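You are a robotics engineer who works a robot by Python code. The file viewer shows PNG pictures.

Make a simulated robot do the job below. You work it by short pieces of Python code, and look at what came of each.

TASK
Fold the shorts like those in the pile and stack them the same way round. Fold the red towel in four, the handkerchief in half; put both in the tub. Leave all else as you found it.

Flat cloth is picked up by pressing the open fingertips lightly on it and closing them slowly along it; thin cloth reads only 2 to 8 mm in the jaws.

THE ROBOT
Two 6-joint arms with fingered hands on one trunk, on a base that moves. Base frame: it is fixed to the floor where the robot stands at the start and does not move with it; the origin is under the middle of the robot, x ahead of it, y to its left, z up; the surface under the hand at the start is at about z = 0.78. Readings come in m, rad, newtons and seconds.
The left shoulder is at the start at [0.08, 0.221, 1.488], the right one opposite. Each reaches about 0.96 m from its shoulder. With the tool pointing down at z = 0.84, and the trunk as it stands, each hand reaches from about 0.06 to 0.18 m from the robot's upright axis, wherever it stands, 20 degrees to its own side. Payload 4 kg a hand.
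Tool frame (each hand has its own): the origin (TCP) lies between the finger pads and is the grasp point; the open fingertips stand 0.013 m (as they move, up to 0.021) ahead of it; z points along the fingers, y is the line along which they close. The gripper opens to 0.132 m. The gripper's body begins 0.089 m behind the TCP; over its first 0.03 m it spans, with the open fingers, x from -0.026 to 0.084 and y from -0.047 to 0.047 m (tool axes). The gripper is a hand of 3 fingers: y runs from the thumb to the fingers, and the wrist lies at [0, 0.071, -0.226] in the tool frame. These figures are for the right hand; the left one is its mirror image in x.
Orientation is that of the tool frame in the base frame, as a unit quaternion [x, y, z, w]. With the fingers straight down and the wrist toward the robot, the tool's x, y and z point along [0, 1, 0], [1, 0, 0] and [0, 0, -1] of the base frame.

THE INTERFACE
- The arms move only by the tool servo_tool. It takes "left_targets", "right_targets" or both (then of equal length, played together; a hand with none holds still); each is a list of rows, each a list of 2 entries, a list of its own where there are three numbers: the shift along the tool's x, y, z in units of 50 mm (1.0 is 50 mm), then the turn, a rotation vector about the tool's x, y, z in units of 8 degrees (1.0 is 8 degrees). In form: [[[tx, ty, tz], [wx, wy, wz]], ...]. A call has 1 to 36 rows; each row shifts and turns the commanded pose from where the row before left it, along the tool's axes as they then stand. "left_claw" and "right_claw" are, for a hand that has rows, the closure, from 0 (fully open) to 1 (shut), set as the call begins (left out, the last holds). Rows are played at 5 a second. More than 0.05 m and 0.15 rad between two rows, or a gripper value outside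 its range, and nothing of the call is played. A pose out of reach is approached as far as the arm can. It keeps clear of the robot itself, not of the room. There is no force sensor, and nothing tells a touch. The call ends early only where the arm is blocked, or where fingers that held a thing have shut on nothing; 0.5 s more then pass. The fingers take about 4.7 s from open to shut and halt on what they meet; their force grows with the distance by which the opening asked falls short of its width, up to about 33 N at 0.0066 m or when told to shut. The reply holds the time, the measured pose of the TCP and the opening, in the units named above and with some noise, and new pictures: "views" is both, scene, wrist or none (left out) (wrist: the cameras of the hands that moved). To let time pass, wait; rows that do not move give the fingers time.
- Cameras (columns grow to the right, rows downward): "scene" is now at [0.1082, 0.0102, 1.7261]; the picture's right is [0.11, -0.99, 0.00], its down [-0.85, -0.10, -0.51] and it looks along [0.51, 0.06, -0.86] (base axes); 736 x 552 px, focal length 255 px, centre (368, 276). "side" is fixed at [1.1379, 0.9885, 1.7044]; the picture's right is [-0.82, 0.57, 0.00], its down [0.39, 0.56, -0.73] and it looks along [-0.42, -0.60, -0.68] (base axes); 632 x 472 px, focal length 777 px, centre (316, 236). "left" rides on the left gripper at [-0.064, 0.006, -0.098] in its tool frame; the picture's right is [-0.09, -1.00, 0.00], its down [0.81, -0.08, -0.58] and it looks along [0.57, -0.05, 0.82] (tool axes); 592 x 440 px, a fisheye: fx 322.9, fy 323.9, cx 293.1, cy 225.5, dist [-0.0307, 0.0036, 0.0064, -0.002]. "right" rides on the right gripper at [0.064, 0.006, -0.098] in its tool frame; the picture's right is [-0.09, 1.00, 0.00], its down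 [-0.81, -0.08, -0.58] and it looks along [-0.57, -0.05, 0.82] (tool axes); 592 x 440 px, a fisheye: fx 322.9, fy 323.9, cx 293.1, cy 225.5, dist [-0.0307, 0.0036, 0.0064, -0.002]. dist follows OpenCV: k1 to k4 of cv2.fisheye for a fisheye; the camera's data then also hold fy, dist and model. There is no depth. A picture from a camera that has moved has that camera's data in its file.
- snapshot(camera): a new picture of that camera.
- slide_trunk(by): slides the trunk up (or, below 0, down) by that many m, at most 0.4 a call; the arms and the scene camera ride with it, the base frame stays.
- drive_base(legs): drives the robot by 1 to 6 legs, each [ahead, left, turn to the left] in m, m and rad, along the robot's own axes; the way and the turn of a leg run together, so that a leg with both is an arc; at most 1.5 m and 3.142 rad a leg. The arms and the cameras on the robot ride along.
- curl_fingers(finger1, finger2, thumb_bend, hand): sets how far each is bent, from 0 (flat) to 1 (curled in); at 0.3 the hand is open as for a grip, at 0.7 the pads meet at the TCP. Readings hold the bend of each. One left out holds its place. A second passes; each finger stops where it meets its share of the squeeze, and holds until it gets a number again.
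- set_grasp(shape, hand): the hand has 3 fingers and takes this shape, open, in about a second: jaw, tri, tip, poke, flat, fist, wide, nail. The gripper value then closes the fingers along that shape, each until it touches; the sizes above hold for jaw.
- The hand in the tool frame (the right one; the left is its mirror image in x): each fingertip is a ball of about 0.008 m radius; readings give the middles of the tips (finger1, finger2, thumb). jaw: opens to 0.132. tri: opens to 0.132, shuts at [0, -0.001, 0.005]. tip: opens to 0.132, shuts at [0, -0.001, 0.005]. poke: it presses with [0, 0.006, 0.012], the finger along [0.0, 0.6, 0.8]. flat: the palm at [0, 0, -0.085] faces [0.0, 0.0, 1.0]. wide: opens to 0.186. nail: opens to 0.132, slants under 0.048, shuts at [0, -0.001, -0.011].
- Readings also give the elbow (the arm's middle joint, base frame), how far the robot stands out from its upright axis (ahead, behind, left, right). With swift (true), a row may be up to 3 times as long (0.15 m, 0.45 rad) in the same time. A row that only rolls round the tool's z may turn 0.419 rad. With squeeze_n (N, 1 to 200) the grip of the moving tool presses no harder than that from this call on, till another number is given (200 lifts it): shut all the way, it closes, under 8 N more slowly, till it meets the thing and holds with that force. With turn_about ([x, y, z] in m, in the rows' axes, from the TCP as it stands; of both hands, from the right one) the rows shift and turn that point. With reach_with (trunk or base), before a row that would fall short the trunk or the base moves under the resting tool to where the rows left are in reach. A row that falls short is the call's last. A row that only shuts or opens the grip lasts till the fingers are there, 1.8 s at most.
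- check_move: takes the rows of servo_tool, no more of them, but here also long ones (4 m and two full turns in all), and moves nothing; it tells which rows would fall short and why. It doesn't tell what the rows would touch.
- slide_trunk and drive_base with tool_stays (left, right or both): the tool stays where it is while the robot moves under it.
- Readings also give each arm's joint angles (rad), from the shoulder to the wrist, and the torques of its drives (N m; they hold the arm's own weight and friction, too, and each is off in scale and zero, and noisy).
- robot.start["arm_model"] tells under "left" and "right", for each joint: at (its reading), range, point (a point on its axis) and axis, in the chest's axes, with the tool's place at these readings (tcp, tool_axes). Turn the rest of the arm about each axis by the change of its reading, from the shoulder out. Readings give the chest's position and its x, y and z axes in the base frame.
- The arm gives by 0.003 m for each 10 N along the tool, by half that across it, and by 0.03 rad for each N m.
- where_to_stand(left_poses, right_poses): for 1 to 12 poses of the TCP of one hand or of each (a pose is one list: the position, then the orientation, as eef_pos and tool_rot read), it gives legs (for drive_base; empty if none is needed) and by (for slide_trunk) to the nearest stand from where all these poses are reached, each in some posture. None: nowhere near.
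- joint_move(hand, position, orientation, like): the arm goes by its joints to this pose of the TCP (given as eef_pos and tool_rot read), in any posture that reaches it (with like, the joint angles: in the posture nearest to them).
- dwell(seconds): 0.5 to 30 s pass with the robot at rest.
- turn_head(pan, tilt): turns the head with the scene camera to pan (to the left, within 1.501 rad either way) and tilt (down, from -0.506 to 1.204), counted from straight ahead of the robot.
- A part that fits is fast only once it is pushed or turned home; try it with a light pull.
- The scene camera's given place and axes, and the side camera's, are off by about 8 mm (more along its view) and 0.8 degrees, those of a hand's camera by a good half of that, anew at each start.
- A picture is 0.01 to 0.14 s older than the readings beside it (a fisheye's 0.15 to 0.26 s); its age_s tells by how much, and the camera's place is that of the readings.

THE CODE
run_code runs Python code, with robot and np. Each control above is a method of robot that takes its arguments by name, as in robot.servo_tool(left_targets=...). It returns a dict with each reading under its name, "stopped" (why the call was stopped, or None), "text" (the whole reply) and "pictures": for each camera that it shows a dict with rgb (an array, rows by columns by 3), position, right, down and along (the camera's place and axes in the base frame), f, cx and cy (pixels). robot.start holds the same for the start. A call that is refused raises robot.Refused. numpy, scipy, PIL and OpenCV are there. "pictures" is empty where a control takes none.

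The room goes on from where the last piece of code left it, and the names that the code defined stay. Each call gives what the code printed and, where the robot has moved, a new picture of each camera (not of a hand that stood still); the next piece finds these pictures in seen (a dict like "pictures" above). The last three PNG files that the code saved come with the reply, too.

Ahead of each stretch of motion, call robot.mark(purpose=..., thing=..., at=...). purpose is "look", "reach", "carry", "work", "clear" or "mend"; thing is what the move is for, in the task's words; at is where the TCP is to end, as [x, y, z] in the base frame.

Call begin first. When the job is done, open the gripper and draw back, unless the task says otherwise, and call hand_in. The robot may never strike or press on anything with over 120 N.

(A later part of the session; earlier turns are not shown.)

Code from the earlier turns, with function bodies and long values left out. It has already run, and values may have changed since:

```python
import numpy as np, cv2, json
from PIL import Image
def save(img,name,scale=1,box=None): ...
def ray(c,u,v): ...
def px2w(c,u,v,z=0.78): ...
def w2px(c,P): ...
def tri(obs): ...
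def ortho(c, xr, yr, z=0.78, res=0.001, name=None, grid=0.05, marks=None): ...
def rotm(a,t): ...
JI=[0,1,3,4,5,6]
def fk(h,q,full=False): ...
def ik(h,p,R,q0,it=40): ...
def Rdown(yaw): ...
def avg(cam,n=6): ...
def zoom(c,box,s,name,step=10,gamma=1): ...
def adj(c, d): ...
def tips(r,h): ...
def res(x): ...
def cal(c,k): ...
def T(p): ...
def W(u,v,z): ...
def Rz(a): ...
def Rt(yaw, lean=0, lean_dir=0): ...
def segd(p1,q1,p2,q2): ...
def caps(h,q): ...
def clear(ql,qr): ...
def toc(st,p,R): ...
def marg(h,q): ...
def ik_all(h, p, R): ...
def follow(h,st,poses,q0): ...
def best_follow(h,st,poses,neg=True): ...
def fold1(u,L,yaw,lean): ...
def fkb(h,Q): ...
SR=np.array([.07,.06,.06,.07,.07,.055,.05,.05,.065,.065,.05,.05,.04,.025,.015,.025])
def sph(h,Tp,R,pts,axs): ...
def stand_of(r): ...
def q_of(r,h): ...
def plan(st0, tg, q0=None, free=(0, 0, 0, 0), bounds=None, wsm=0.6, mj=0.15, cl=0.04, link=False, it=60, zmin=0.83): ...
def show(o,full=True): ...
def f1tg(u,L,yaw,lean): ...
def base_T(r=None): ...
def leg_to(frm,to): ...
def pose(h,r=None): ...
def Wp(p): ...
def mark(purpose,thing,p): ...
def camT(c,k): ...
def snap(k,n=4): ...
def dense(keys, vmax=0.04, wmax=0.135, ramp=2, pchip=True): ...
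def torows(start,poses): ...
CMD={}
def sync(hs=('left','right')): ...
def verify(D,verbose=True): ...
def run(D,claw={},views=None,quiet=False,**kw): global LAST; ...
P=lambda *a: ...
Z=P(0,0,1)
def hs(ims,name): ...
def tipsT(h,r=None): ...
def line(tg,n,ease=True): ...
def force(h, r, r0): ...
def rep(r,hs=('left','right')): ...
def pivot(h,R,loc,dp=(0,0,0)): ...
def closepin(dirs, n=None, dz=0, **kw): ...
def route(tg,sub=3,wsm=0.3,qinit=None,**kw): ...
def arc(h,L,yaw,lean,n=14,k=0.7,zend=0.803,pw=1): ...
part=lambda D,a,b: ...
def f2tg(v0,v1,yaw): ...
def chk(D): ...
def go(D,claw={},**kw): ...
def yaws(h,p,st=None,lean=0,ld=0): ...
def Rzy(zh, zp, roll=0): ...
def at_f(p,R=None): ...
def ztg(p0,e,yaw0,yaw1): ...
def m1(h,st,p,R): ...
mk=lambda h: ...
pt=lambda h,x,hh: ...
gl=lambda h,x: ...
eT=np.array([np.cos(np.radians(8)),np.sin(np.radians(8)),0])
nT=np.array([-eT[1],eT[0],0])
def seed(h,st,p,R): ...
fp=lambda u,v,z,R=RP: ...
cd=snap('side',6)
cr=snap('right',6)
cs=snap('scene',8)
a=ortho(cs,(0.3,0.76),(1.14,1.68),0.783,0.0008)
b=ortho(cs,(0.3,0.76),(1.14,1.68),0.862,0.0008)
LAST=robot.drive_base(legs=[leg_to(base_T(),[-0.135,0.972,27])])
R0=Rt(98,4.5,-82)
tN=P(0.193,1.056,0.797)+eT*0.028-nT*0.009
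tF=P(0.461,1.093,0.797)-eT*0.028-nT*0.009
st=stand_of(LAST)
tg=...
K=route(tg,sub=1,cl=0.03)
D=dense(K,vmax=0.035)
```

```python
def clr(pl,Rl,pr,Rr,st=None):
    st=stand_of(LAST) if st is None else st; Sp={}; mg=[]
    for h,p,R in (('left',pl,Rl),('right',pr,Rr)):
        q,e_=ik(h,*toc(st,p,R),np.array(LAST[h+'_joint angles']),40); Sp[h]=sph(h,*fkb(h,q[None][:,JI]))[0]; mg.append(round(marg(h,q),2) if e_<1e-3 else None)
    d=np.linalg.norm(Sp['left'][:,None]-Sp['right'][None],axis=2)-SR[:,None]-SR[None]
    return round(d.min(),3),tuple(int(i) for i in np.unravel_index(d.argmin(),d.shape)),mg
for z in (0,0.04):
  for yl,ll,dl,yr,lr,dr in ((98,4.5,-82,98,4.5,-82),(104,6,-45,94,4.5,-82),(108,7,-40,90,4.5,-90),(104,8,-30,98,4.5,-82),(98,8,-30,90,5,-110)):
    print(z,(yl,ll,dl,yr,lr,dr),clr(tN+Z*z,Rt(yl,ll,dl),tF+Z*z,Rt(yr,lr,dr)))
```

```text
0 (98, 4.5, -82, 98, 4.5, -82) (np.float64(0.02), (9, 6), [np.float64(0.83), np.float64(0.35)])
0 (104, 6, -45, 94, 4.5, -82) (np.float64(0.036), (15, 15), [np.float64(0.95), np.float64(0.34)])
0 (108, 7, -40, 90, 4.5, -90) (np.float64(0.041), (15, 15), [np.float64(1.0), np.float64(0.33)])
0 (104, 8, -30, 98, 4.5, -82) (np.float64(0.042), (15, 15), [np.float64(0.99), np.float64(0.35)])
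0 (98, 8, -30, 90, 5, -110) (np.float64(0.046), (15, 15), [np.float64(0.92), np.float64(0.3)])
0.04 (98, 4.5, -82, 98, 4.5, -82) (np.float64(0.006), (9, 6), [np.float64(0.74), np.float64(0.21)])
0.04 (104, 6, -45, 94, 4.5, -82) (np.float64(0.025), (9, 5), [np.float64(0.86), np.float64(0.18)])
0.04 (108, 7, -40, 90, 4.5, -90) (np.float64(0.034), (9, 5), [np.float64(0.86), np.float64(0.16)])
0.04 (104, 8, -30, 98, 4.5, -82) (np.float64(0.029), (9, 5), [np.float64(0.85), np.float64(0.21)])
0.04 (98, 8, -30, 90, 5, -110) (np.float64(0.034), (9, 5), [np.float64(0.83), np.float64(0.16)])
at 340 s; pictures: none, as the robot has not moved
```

```python
RN=Rt(103,8,-24); RF=Rt(94,4.5,-86)
tg={'left':[(P(0.16,1.18,0.868),Rt(107,5,-20),5),(tN+Z*0.035,RN,30)],'right':[(P(0.415,1.074,0.85),Rt(102,7,-40),5),(tF+Z*0.035,RF,30)]}
K=route(tg,sub=1,cl=0.025); D=dense(K,vmax=0.035); go(D,{'left':0.65,'right':0.65})
cl=snap('left',6); cr=snap('right',6)
a=ortho(cl,(0.16,0.30),(0.97,1.11),0.787,0.00025,grid=0.02,marks=list(tipsT('left')))
b=ortho(cr,(0.37,0.51),(1.0,1.14),0.787,0.00025,grid=0.02,marks=list(tipsT('right')))
hs([a,b],'a.png')
for h in ('left','right'): print(tipsT(h).round(4))
```

```text
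left plan err 0.0 rot dev [0. 0. 0.] end dev [0. 0. 0.]
right plan err 0.0 rot dev [0. 0. 0.] end dev [-0. -0. -0.]
left rows 12 ikerr 0.0001 margin 0.38 max dq 0.11 qend [-0.7  -0.07  1.56  0.73 -1.11  1.78]
right rows 12 ikerr 0.0001 margin 0.18 max dq 0.07 qend [-0.26  0.47  0.84 -0.61 -1.8  -0.9 ]
clear 0.033 lowest arm z {'left': np.float64(0.908), 'right': np.float64(0.909)}
t 343.0 stopped None stand [-0.131  0.98  26.902  0.007]
  left [0.2223 1.0497 0.8314] z [ 0.13 -0.05 -0.99] y [-0.22  0.97 -0.08] open 0.0455 q [-0.71 -0.07  1.55  0.72 -1.1   1.79] tq [3.42 9.8  5.98 0.84 0.25 0.05]
  right [0.4349 1.0787 0.8317] z [ 0.   -0.08 -1.  ] y [-0.07  0.99 -0.08] open 0.0455 q [-0.26  0.46  0.85 -0.61 -1.81 -0.91] tq [ 0.51 15.54  6.9  -0.43 -0.23 -0.1 ]
    left off mm [ 0.3 -1.3 -0.6] deg [0.2 0.1 0.2] tips [ 0.0308  0.0053  0.0305  0.0051 -0.0318  0.0031]
    right off mm [ 0.4 -1.5 -0.3] deg [-0.   0.2  0.1] tips [ 0.0306  0.005   0.033   0.0062 -0.0322  0.0043]
[[0.2276 1.0821 0.825 ]
 [0.2044 1.0763 0.8226]
 [0.2297 1.0186 0.8308]]
[[0.4199 1.1078 0.8244]
 [0.4446 1.1119 0.8229]
 [0.4363 1.0463 0.83  ]]
at 343 s; pictures: scene, right, left, side, a.png
```

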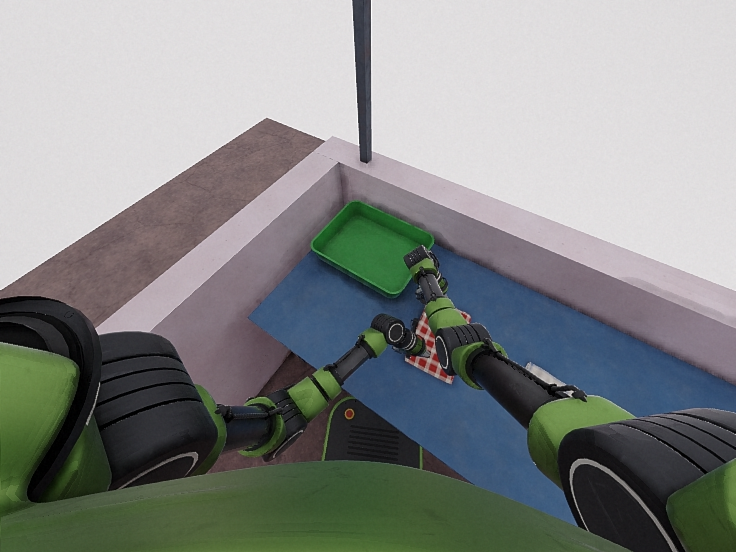

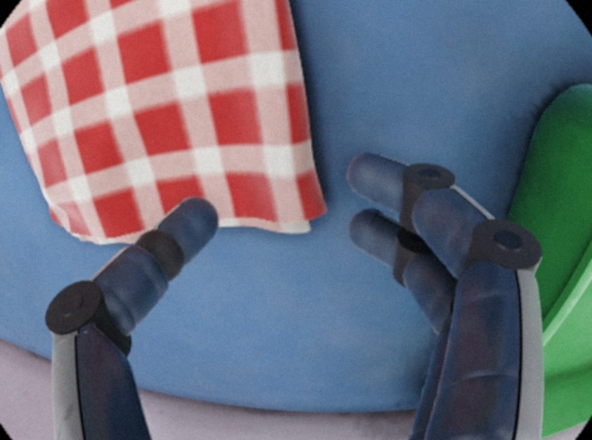

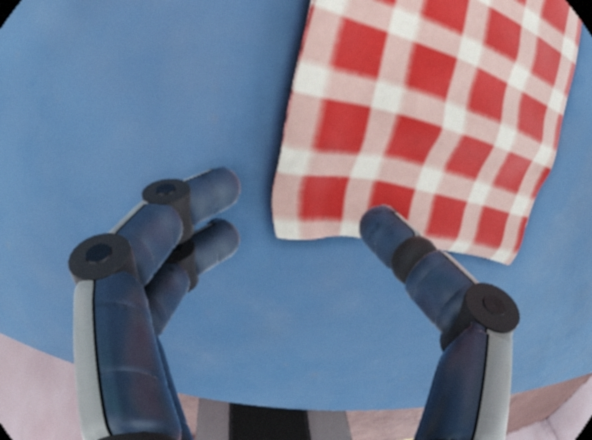

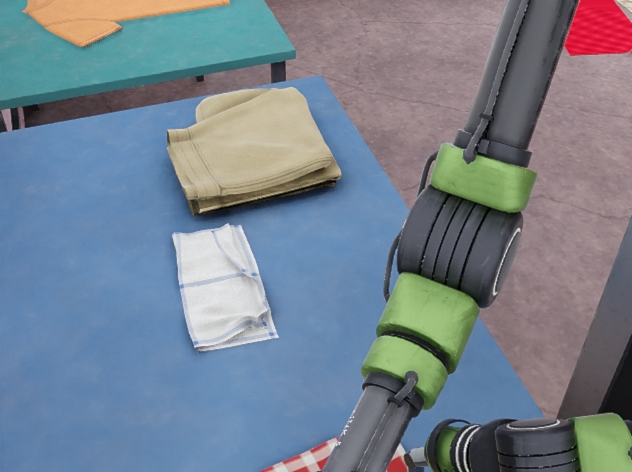

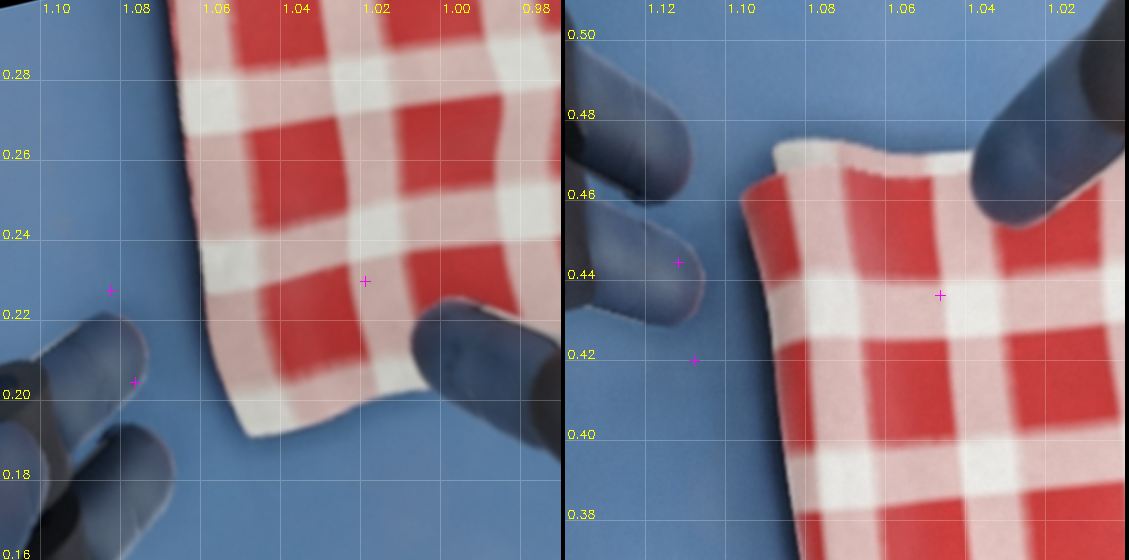

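```python
ref=LAST
RN=Rt(103,6.5,6); RF=Rt(94,1.8,-86)
for h,R in (('left',RN),('right',RF)): print((np.array(LAST[h+'_fingertips'])@R.T)[:,2].round(4))
pN=P(0.2235,1.0515,0.7945); pF=P(0.437,1.081,0.7945)
go(line({'left':(pN,RN),'right':(pF,RF)},5))
for h in ('left','right'): print(h,force(h,LAST,ref).round(1),tipsT(h).round(4))
```

```text
[-0.0044 -0.0068 -0.0027]
[-0.006  -0.0072 -0.0033]
left rows 5 ikerr 0.0002 margin 0.94 max dq 0.04 qend [-0.74 -0.03  1.41  0.68 -1.03  1.77]
right rows 5 ikerr 0.0002 margin 0.29 max dq 0.06 qend [-0.24  0.52  0.64 -0.56 -1.65 -0.83]
clear 0.035 lowest arm z {'left': np.float64(0.87), 'right': np.float64(0.872)}
t 344.5 stopped None stand [-0.133  0.98  26.902  0.007]
  left [0.2237 1.0499 0.7962] z [ 0.11  0.01 -0.99] y [-0.22  0.97 -0.01] open 0.0459 q [-0.74 -0.03  1.42  0.67 -1.02  1.78] tq [2.92 9.41 3.98 0.29 0.23 0.01]
  right [0.4374 1.0804 0.796 ] z [ 0.   -0.03 -1.  ] y [-0.07  1.   -0.03] open 0.0455 q [-0.24  0.52  0.65 -0.56 -1.65 -0.84] tq [ 0.99 14.3   5.95 -0.28  0.   -0.08]
    left off mm [ 0.2 -1.6  1.7] deg [-0.  -0.1 -0. ] tips [ 0.0308  0.0053  0.0319  0.0047 -0.0318  0.0031]
    right off mm [ 0.4 -0.6  1.5] deg [-0.1  0.   0.1] tips [ 0.0306  0.005   0.0308  0.0057 -0.0322  0.0043]
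left [-1.2 -0.7  5.6] [[0.229  1.0827 0.7918]
 [0.2055 1.0784 0.7897]
 [0.2311 1.0189 0.7936]]
right [-0.4  0.1  3.6] [[0.4225 1.1098 0.79  ]
 [0.4476 1.1118 0.7893]
 [0.4389 1.048  0.7927]]
at 344 s; pictures: scene, right, left, side
```

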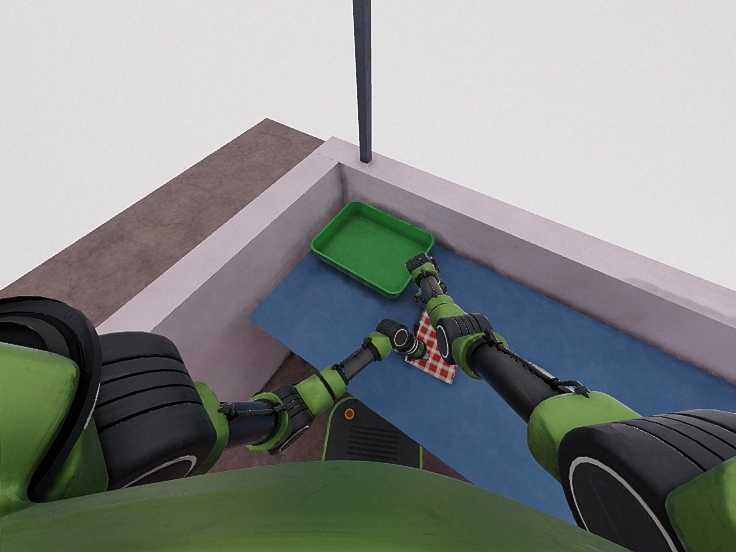

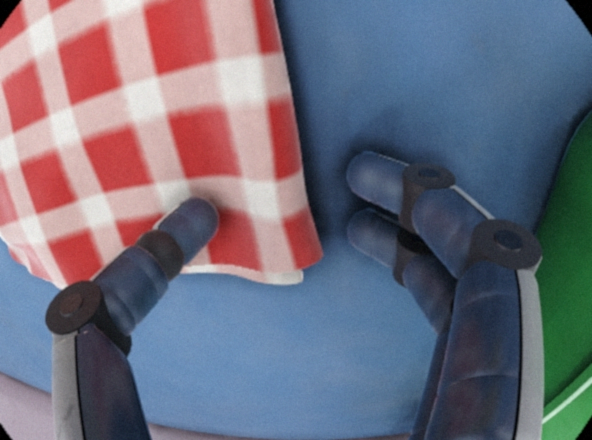

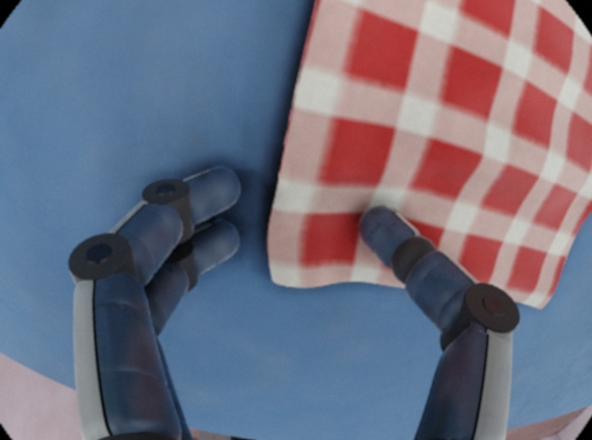

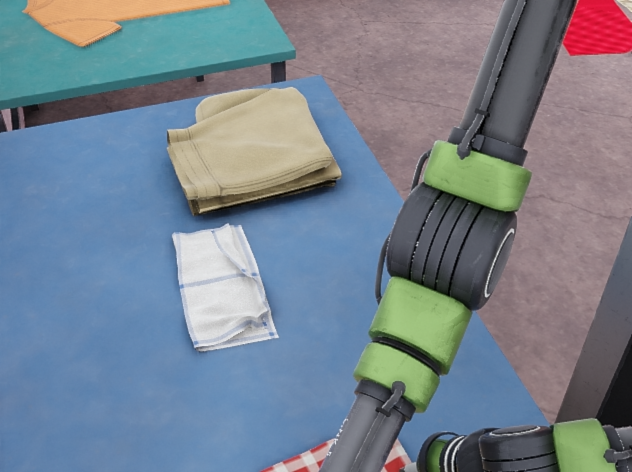

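```python
closepin({'left':-1,'right':-1},squeeze_n=18)
for h in ('left','right'): print(h,force(h,LAST,ref).round(1),tipsT(h).round(4))
cl=snap('left'); cr=snap('right')
zoom(cl,(200,130,420,330),3,'a.png'); zoom(cr,(170,120,390,320),3,'b.png')
```

```text
t 347.1 stopped None stand [-0.132  0.98  26.902  0.007]
  left [0.2288 1.031  0.7972] z [ 0.11  0.01 -0.99] y [-0.22  0.97 -0.01] open 0.0023 q [-0.79  0.    1.39  0.65 -1.    1.83] tq [1.62 7.42 3.3  0.84 0.   0.14]
  right [0.4393 1.061  0.7965] z [-0.   -0.03 -1.  ] y [-0.07  1.   -0.03] open 0.0003 q [-0.21  0.46  0.75 -0.58 -1.67 -0.88] tq [ 0.72 13.43  5.61 -0.33 -0.07 -0.11]
    left off mm [ 0.8 -1.1  2.4] deg [ 0.2  0.  -0. ] tips [ 0.0072  0.0069  0.0118  0.0063 -0.0138  0.0048]
    right off mm [ 0.9 -0.3  1.4] deg [-0.1  0.1  0.1] tips [ 0.0039  0.0053  0.0046  0.0056 -0.0128  0.0043]
left [-0.4  2.2  7.8] [[0.2395 1.0408 0.7916]
 [0.2151 1.0398 0.7894]
 [0.2333 1.0178 0.7927]]
right [-0.3  0.7  4.4] [[0.4266 1.0638 0.7911]
 [0.4521 1.0664 0.7907]
 [0.44   1.0481 0.7926]]
at 347 s; pictures: scene, right, left, side, a.png, b.png
```

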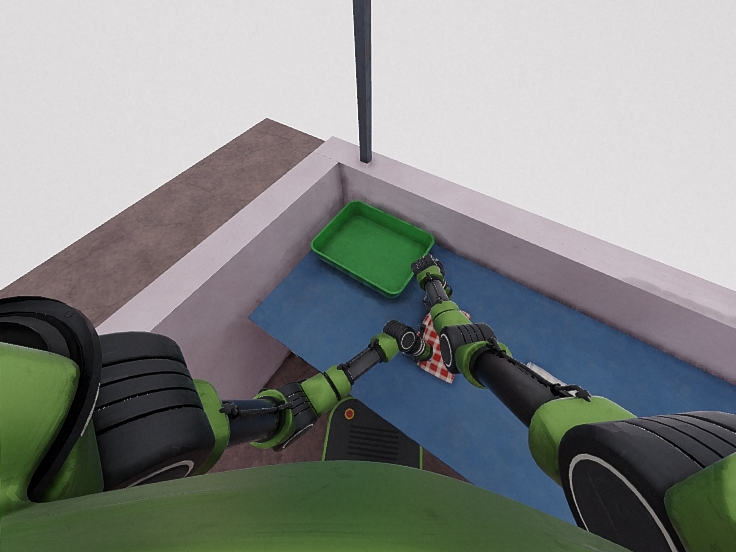

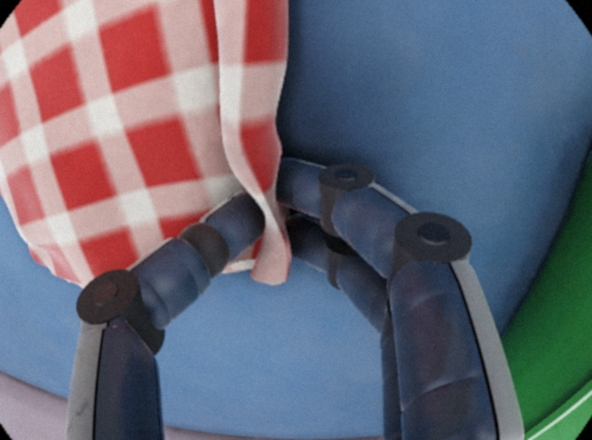

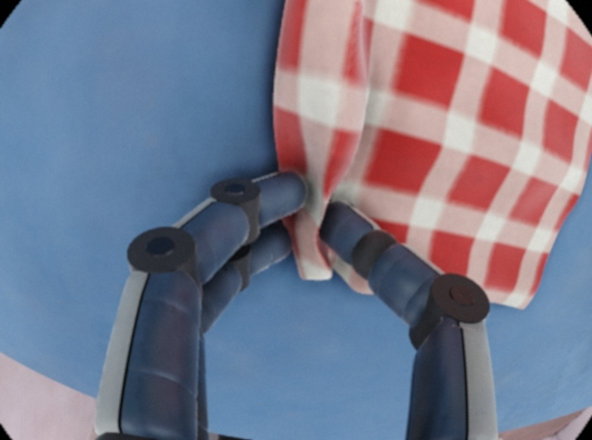

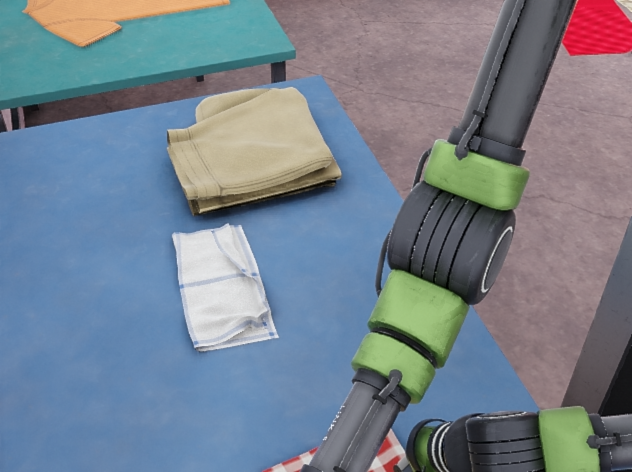

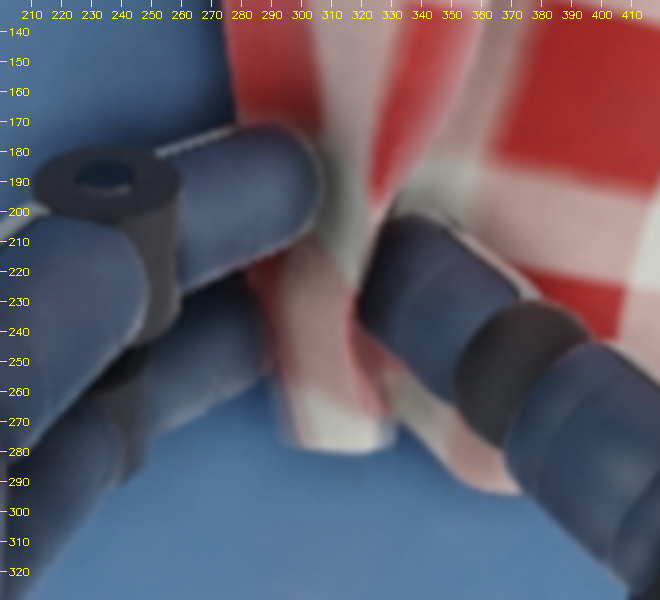

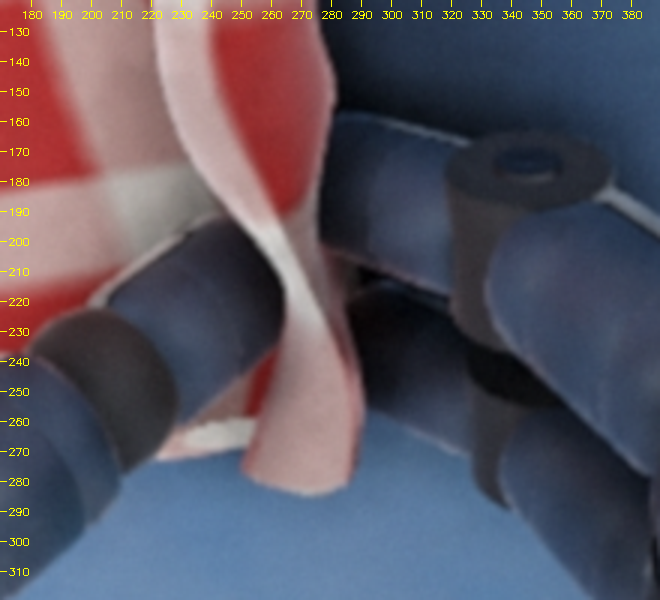

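```python
sp=np.linalg.norm(CMD['left'][0]-CMD['right'][0]); print(sp)
prof=[(0.60,1.045,50),(0.655,0.945,40),(0.61,0.915,34),(0.55,0.865,26),(0.47,0.812,18)]
def tubtg(vc,sp,prof,w=(2,4,6)): return {h:[(P(u,vc+s*sp/2,z),Rt(0,l,0),w) for u,z,l in prof] for h,s in (('left',1),('right',-1))}
for s0 in ([-0.125,1.30,0,0.007],[-0.125,1.28,6,0.007]):
    tg=tubtg(1.38,sp,prof); q0={h:np.array([0,0.5,1.0,0,-1.7,0]) for h in tg}
    show(plan(s0,tg,q0,wsm=0.1,mj=0.15,cl=0.02,zmin=0.80))
```

```text
0.2124282108773942
cost 0.01 stand [-0.125  1.3    0.     0.007] clear 0.026
  left err 0.0 margin 0.28
      [0.6   1.486 1.045] [0. 0. 0.] [-0.06  0.42  1.48 -0.01 -1.73  0.06]
      [0.655 1.486 0.945] [-0. -0. -0.] [-0.05  0.73  0.72  0.   -1.45  0.05]
      [0.61  1.486 0.915] [ 0.  0. -0.] [-0.06  0.65  0.8   0.01 -1.55  0.06]
      [0.55  1.486 0.865] [-0. -0. -0.] [-0.06  0.58  0.8   0.02 -1.62  0.06]
      [0.47  1.486 0.812] [0. 0. 0.] [-0.06  0.45  0.85  0.03 -1.69  0.06]
  right err 0.0 margin 0.16
      [0.6   1.274 1.045] [ 0. -0. -0.] [-0.36  0.52  1.33 -0.06 -1.68  0.35]
      [0.655 1.274 0.945] [-2.  0.  0.] [-0.31  0.94  0.31 -0.01 -1.22  0.31]
      [0.61  1.274 0.915] [ 0. -0. -0.] [-0.32  0.85  0.42  0.03 -1.38  0.31]
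      [0.55  1.274 0.865] [-0.  0.  0.] [-0.33  0.77  0.44  0.08 -1.44  0.32]
      [0.47  1.274 0.812] [ 0. -0. -0.] [-0.36  0.63  0.55  0.13 -1.54  0.33]
cost 0.01 stand [-0.125  1.28   6.     0.007] clear 0.026
  left err 0.0 margin 0.28
      [0.6   1.486 1.045] [0. 0. 0.] [-0.14  0.48  1.38 -0.   -1.69  0.04]
      [0.655 1.486 0.945] [-1. -0. -0.] [-0.14  0.88  0.43  0.   -1.3   0.03]
      [0.61  1.486 0.915] [0. 0. 0.] [-0.14  0.78  0.56  0.   -1.45  0.03]
      [0.55  1.486 0.865] [-0. -0. -0.] [-0.14  0.7   0.58  0.01 -1.52  0.03]
      [0.47  1.486 0.812] [0. 0. 0.] [-0.14  0.56  0.68  0.02 -1.62  0.03]
  right err 0.0 margin 0.29
      [0.6   1.274 1.045] [ 0. -0. -0.] [-0.29  0.47  1.41 -0.07 -1.72  0.38]
      [0.655 1.274 0.945] [-0.  0.  0.] [-0.23  0.79  0.6  -0.   -1.39  0.34]
      [0.61  1.274 0.915] [ 0. -0. -0.] [-0.24  0.72  0.68  0.04 -1.5   0.34]
      [0.55  1.274 0.865] [-0.  0.  0.] [-0.26  0.65  0.67  0.09 -1.55  0.35]
      [0.47  1.274 0.812] [ 0. -0. -0.] [-0.29  0.53  0.72  0.15 -1.61  0.38]
at 347 s; pictures: none, as the robot has not moved
```

```python
cT=(CMD['left'][0]+CMD['right'][0])/2; a0=np.degrees(np.arctan2(*(CMD['right'][0]-CMD['left'][0])[1::-1])); print(a0)
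def pair(c,yaw,lean,w):
    d=np.array([-np.sin(np.radians(yaw)),np.cos(np.radians(yaw)),0])*sp/2
    return (c+d,Rt(yaw,lean,yaw),w),(c-d,Rt(yaw,lean,yaw),w)
ks=[pair(cT-nT*0.02+Z*0.07,a0+90,2,(2,3,5)),pair(P(0.345,1.02,0.945),a0+78,15,(1.5,2,4)),pair(P(0.36,1.11,1.03),58,36,(1.5,2,4)),pair(P(0.375,1.265,1.048),23,50,(2,4,6))]
tg={'left':[k[0] for k in ks],'right':[k[1] for k in ks]}
K=route(tg,sub=2,cl=0.025,mj=0.13); D=dense(K,vmax=0.022); verify(D); print(chk(D))
print('spacing',np.ptp([np.linalg.norm(a[0]-b[0]) for a,b in zip(D['left'],D['right'])]).round(4))
```

```text
7.913911557163079
left plan err 0.0003 rot dev [8. 7. 4.] end dev [-0.  0. -0.]
right plan err 0.0 rot dev [12.  5.  6.] end dev [-0.  0. -0.]
left rows 27 ikerr 0.0001 margin 0.09 max dq 0.13 qend [-0.21  0.09  1.96 -0.03 -1.87  0.14]
right rows 27 ikerr 0.0001 margin 0.10 max dq 0.14 qend [-0.38  0.1   1.95 -0.08 -1.89  0.41]
clear 0.021 lowest arm z {'left': np.float64(0.876), 'right': np.float64(0.878)}
True
spacing 0.0102
at 347 s; pictures: scene, side
```

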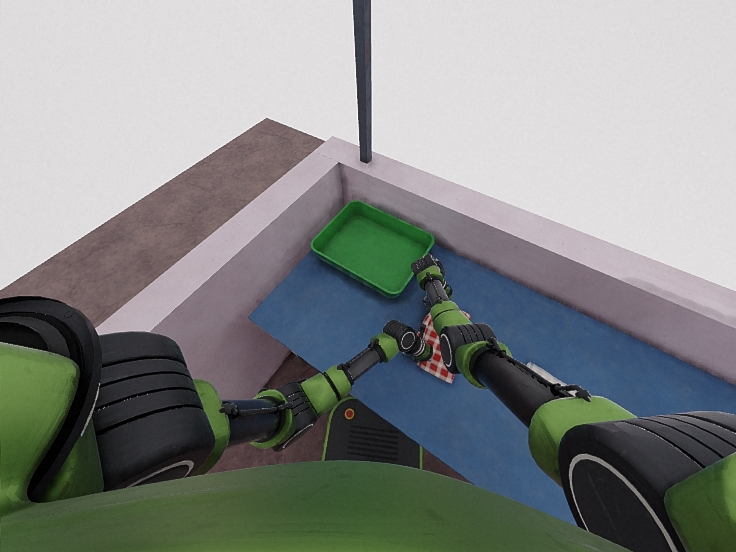

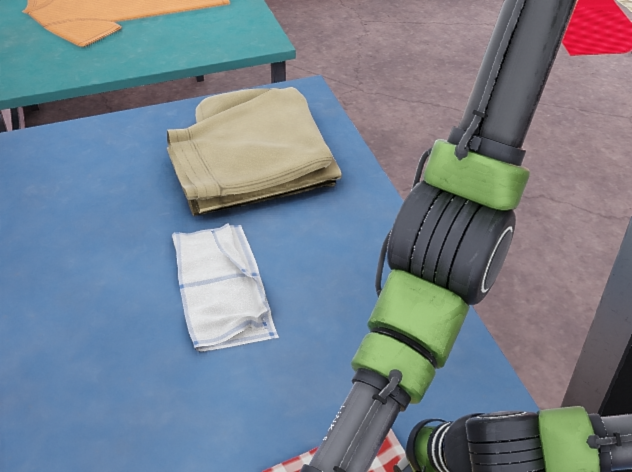

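```python
def keepsp(D,sp):
    L=[];R_=[]
    for (a,Ra),(b,Rb) in zip(D['left'],D['right']):
        c=(a+b)/2; d=(a-b)/np.linalg.norm(a-b)*sp/2; L.append((c+d,Ra)); R_.append((c-d,Rb))
    return {'left':L,'right':R_}
D=keepsp(D,sp); mark('carry','red towel',D['right'][-1][0]); go(D)
cs=snap('scene',4); zoom(cs,(300,200,450,330),6,'a.png')
```

```text
left rows 27 ikerr 0.0001 margin 0.09 max dq 0.13 qend [-0.21  0.09  1.96 -0.03 -1.87  0.14]
right rows 27 ikerr 0.0001 margin 0.10 max dq 0.14 qend [-0.38  0.1   1.95 -0.08 -1.89  0.41]
clear 0.021 lowest arm z {'left': np.float64(0.876), 'right': np.float64(0.878)}
t 353.4 stopped None stand [-0.132  0.98  26.902  0.007]
  left [0.3337 1.3615 1.0486] z [ 0.71  0.3  -0.64] y [0.59 0.25 0.77] open 0.0 q [-0.22  0.08  1.97 -0.04 -1.87  0.14] tq [ 2.28 13.97  5.89 -0.09  0.25  0.16]
  right [0.417  1.1651 1.0481] z [ 0.7   0.31 -0.64] y [0.59 0.25 0.77] open 0.0013 q [-0.38  0.09  1.96 -0.07 -1.88  0.41] tq [ 0.34 10.4   7.58 -0.35  0.3   0.02]
    left off mm [ 0.2 -1.3  0.6] deg [ 0.2 -0.  -0.2] tips [ 0.0057  0.0056  0.0053  0.0062 -0.0123  0.0047]
    right off mm [ 0.5 -2.1  0.1] deg [0.2 0.2 0.2] tips [ 0.0049  0.0048  0.0054  0.0059 -0.0126  0.0032]
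at 354 s; pictures: scene, right, left, side, a.png
```

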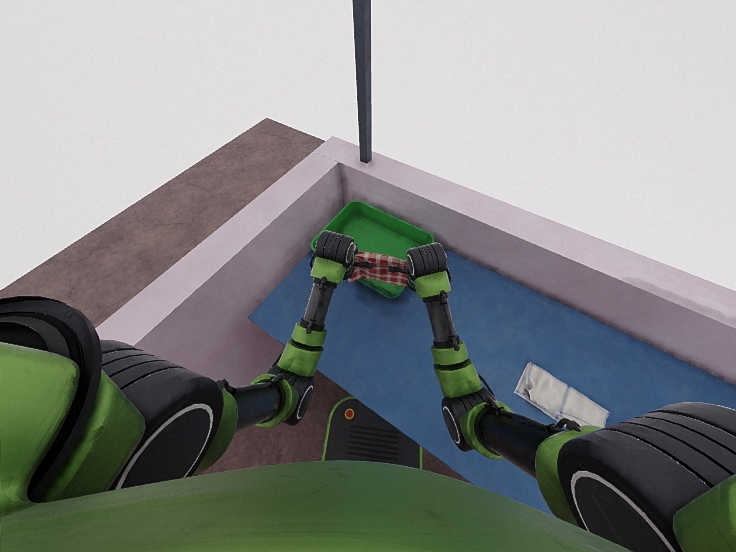

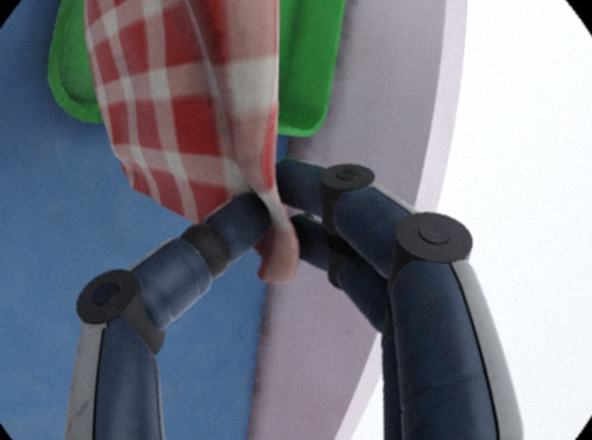

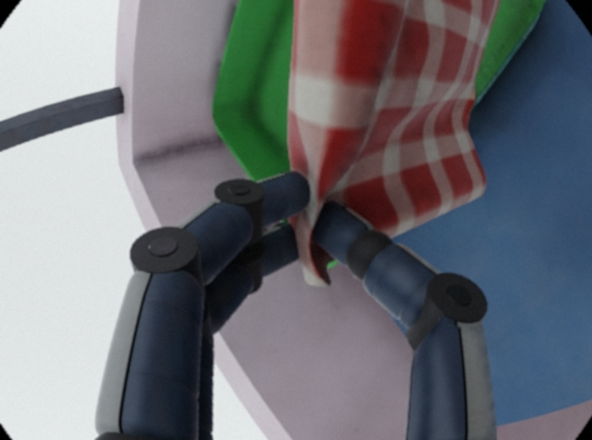

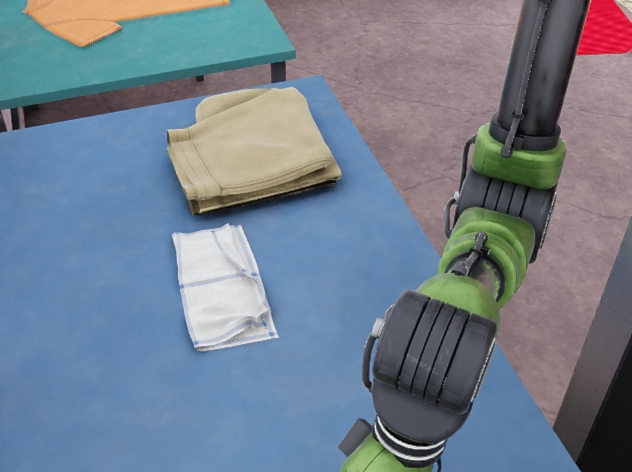

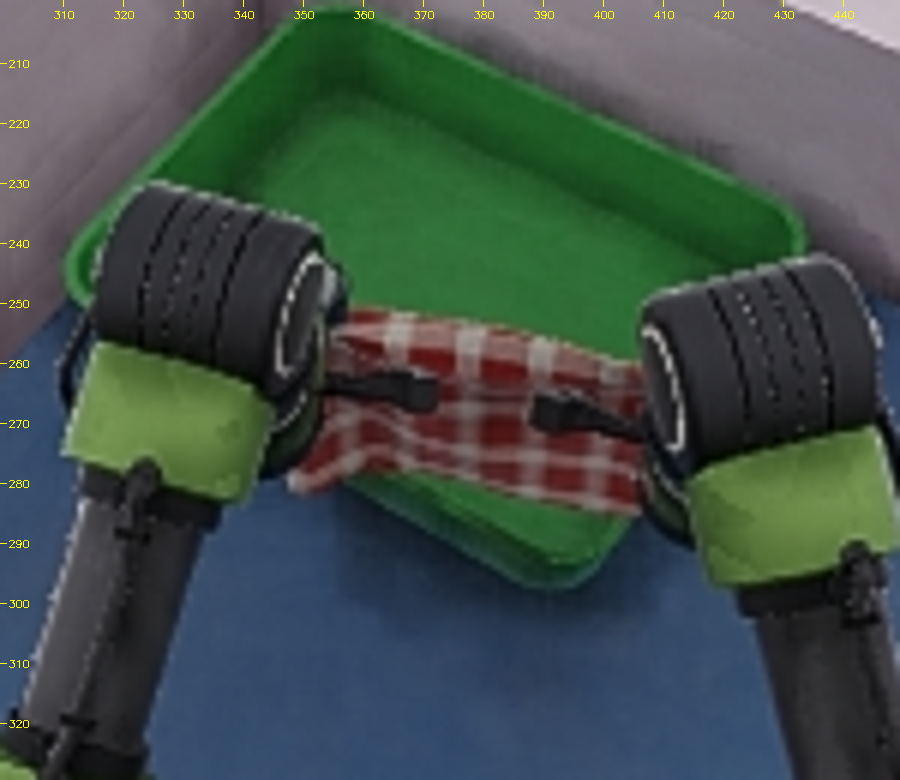

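```python
mark('carry','red towel',P(0.455,1.25,1.048))
LAST=robot.drive_base(legs=[leg_to(base_T(),[-0.129,1.278,4])]); rep(LAST); sync()
cs=snap('scene',6); cl=snap('left',4); cr=snap('right',4)
a=ortho(cs,(0.3,0.76),(1.14,1.68),0.783,0.0008); b=ortho(cs,(0.3,0.76),(1.14,1.68),0.862,0.0008); hs([a,b],'a.png')
zoom(cs,(290,220,450,340),6,'b.png')
```

```text
t 356.6 stopped None stand [-0.125  1.272  3.579  0.007]
  left [0.4531 1.438  1.0494] z [ 0.77  0.   -0.64] y [ 0.64 -0.01  0.77] open 0.0 q [-0.22  0.08  1.97 -0.04 -1.87  0.14] tq [ 3.09 13.88  5.87  0.1   0.36  0.06]
  right [0.452  1.2249 1.0484] z [ 0.77  0.01 -0.64] y [ 0.64 -0.01  0.77] open 0.0013 q [-0.38  0.09  1.96 -0.07 -1.88  0.41] tq [-0.12 10.57  7.63 -0.29  0.61 -0.04]
at 358 s; pictures: scene, right, left, side, a.png, b.png
```

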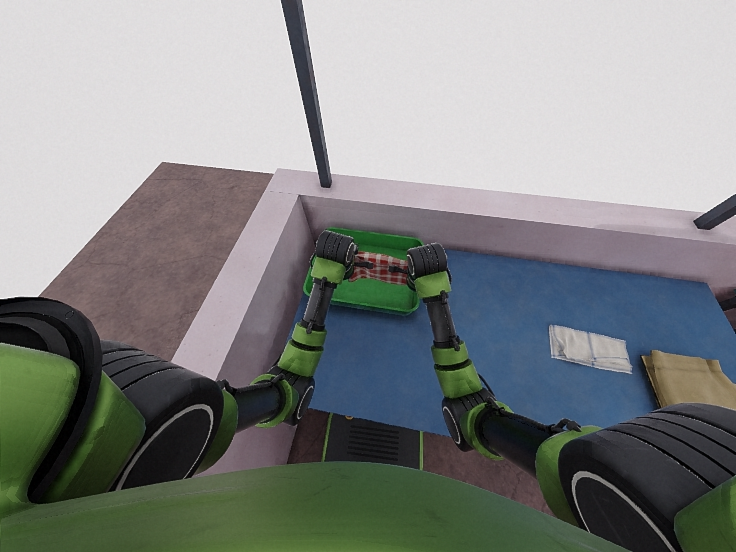

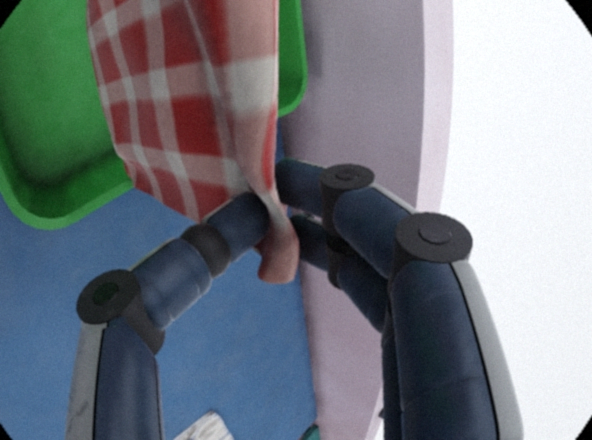

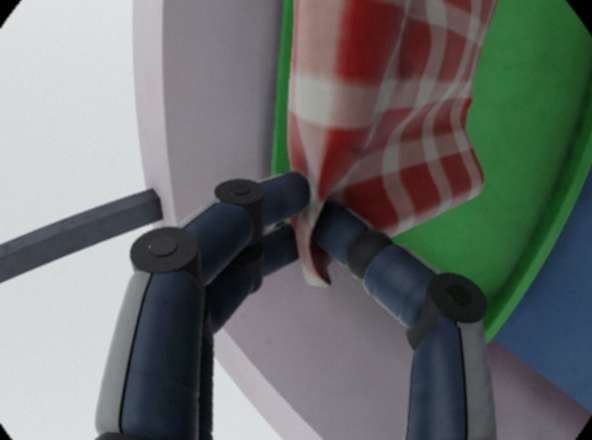

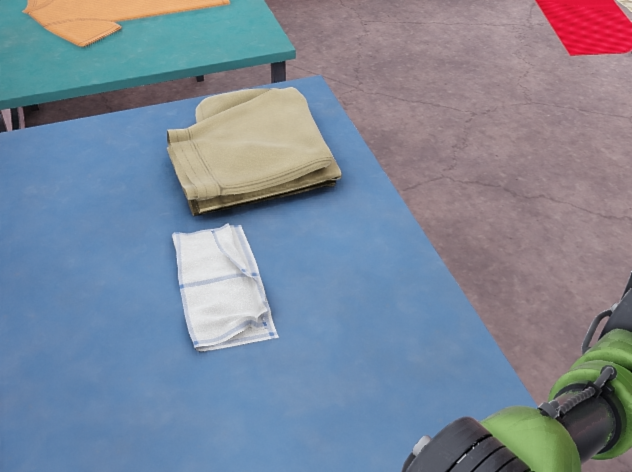

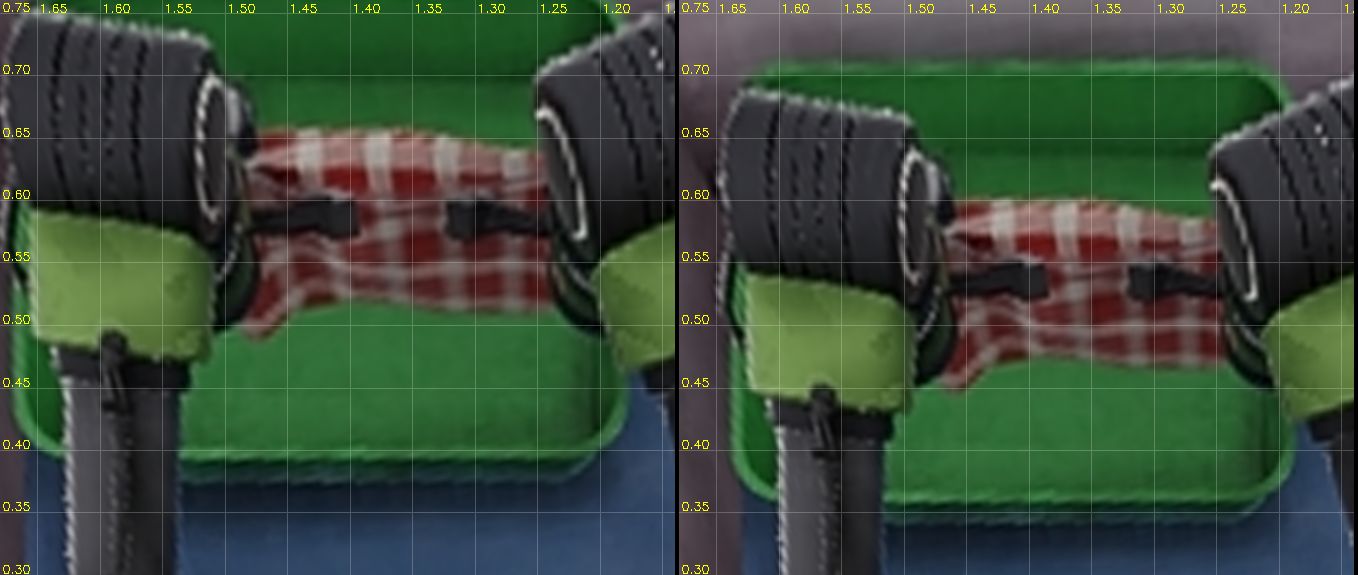

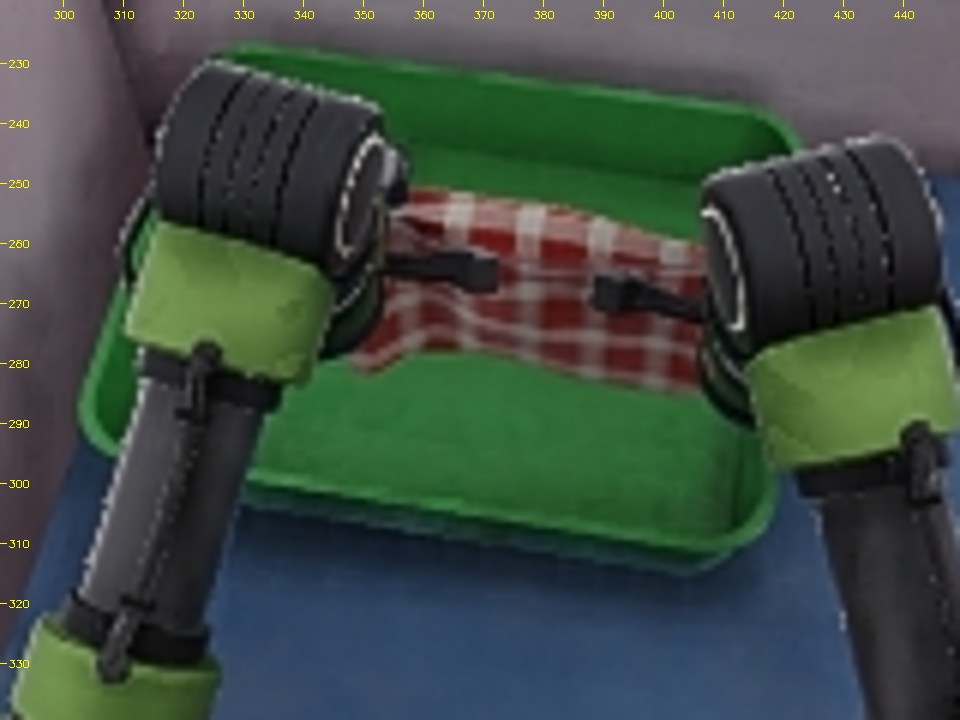

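```python
import inspect
rep(LAST)
c=snap('scene',1) if True else None
```

```text
t 356.6 stopped None stand [-0.125  1.272  3.579  0.007]
  left [0.4531 1.438  1.0494] z [ 0.77  0.   -0.64] y [ 0.64 -0.01  0.77] open 0.0 q [-0.22  0.08  1.97 -0.04 -1.87  0.14] tq [ 3.09 13.88  5.87  0.1   0.36  0.06]
  right [0.452  1.2249 1.0484] z [ 0.77  0.01 -0.64] y [ 0.64 -0.01  0.77] open 0.0013 q [-0.38  0.09  1.96 -0.07 -1.88  0.41] tq [-0.12 10.57  7.63 -0.29  0.61 -0.04]
at 358 s; pictures: none, as the robot has not moved
```

```python
cs=snap('scene',3); cl=snap('left',2); cr=snap('right',2)
Image.fromarray(cs['rgb'].astype(np.uint8)).resize((1472,1104),Image.BICUBIC).save('a.png')
hs([cl['rgb'].astype(np.uint8),cr['rgb'].astype(np.uint8)],'b.png')
print(sp, CMD['left'][0],CMD['right'][0])
```

```text
0.2124282108773942 [0.4531 1.438  1.0494] [0.452  1.2249 1.0484]
at 358 s; pictures: a.png, b.png
```

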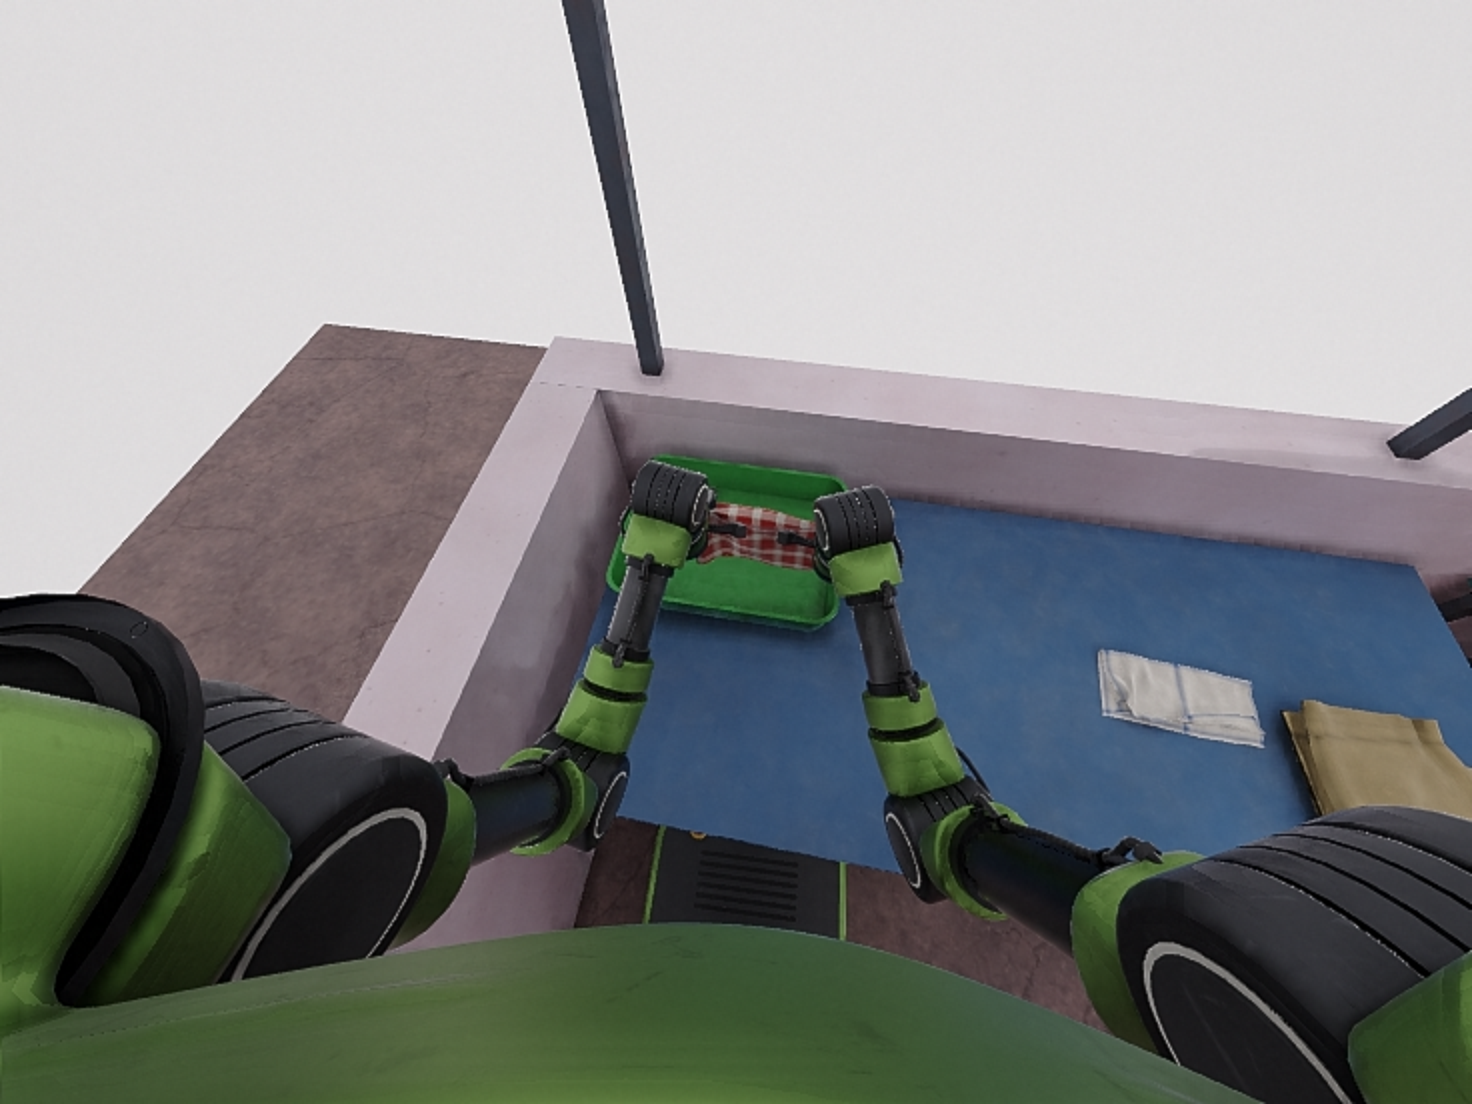

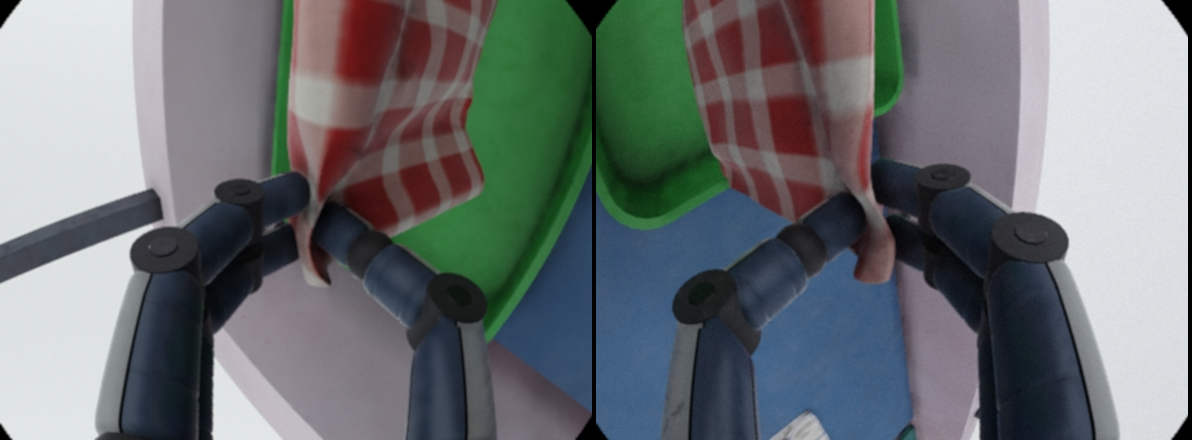

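```python
prof1=[(0.59,1.035,50),(0.665,0.965,44)]
keys=route(tubtg(1.385,sp,prof1))
D=keepsp(dense(keys,vmax=0.022),sp)
verify(D); print(chk(D))
for h in D: print(h,np.array([p for p,R in D[h]]).round(3)[::2], D[h][-1][1][:,2].round(2))
```

```text
left plan err 0.0005 rot dev [1. 3. 0.] end dev [-1. -2.  0.]
right plan err 0.0006 rot dev [1. 3. 0.] end dev [-1.  3.  0.]
left rows 14 ikerr 0.0001 margin 0.19 max dq 0.16 qend [-0.06  0.73  0.76  0.03 -1.41 -0.04]
right rows 14 ikerr 0.0001 margin 0.19 max dq 0.16 qend [-0.28  0.78  0.67  0.   -1.36  0.32]
clear 0.028 lowest arm z {'left': np.float64(1.007), 'right': np.float64(1.006)}
True
left [[0.458 1.44  1.049]
 [0.492 1.453 1.045]
 [0.53  1.468 1.041]
 [0.569 1.485 1.038]
 [0.604 1.491 1.024]
 [0.634 1.491 0.994]
 [0.661 1.491 0.969]] [ 0.7  -0.04 -0.71]
right [[0.457 1.227 1.048]
 [0.491 1.24  1.045]
 [0.53  1.255 1.041]
 [0.569 1.273 1.038]
 [0.604 1.279 1.024]
 [0.634 1.279 0.994]
 [0.661 1.279 0.969]] [ 0.71  0.04 -0.71]
at 358 s; pictures: scene, side
```

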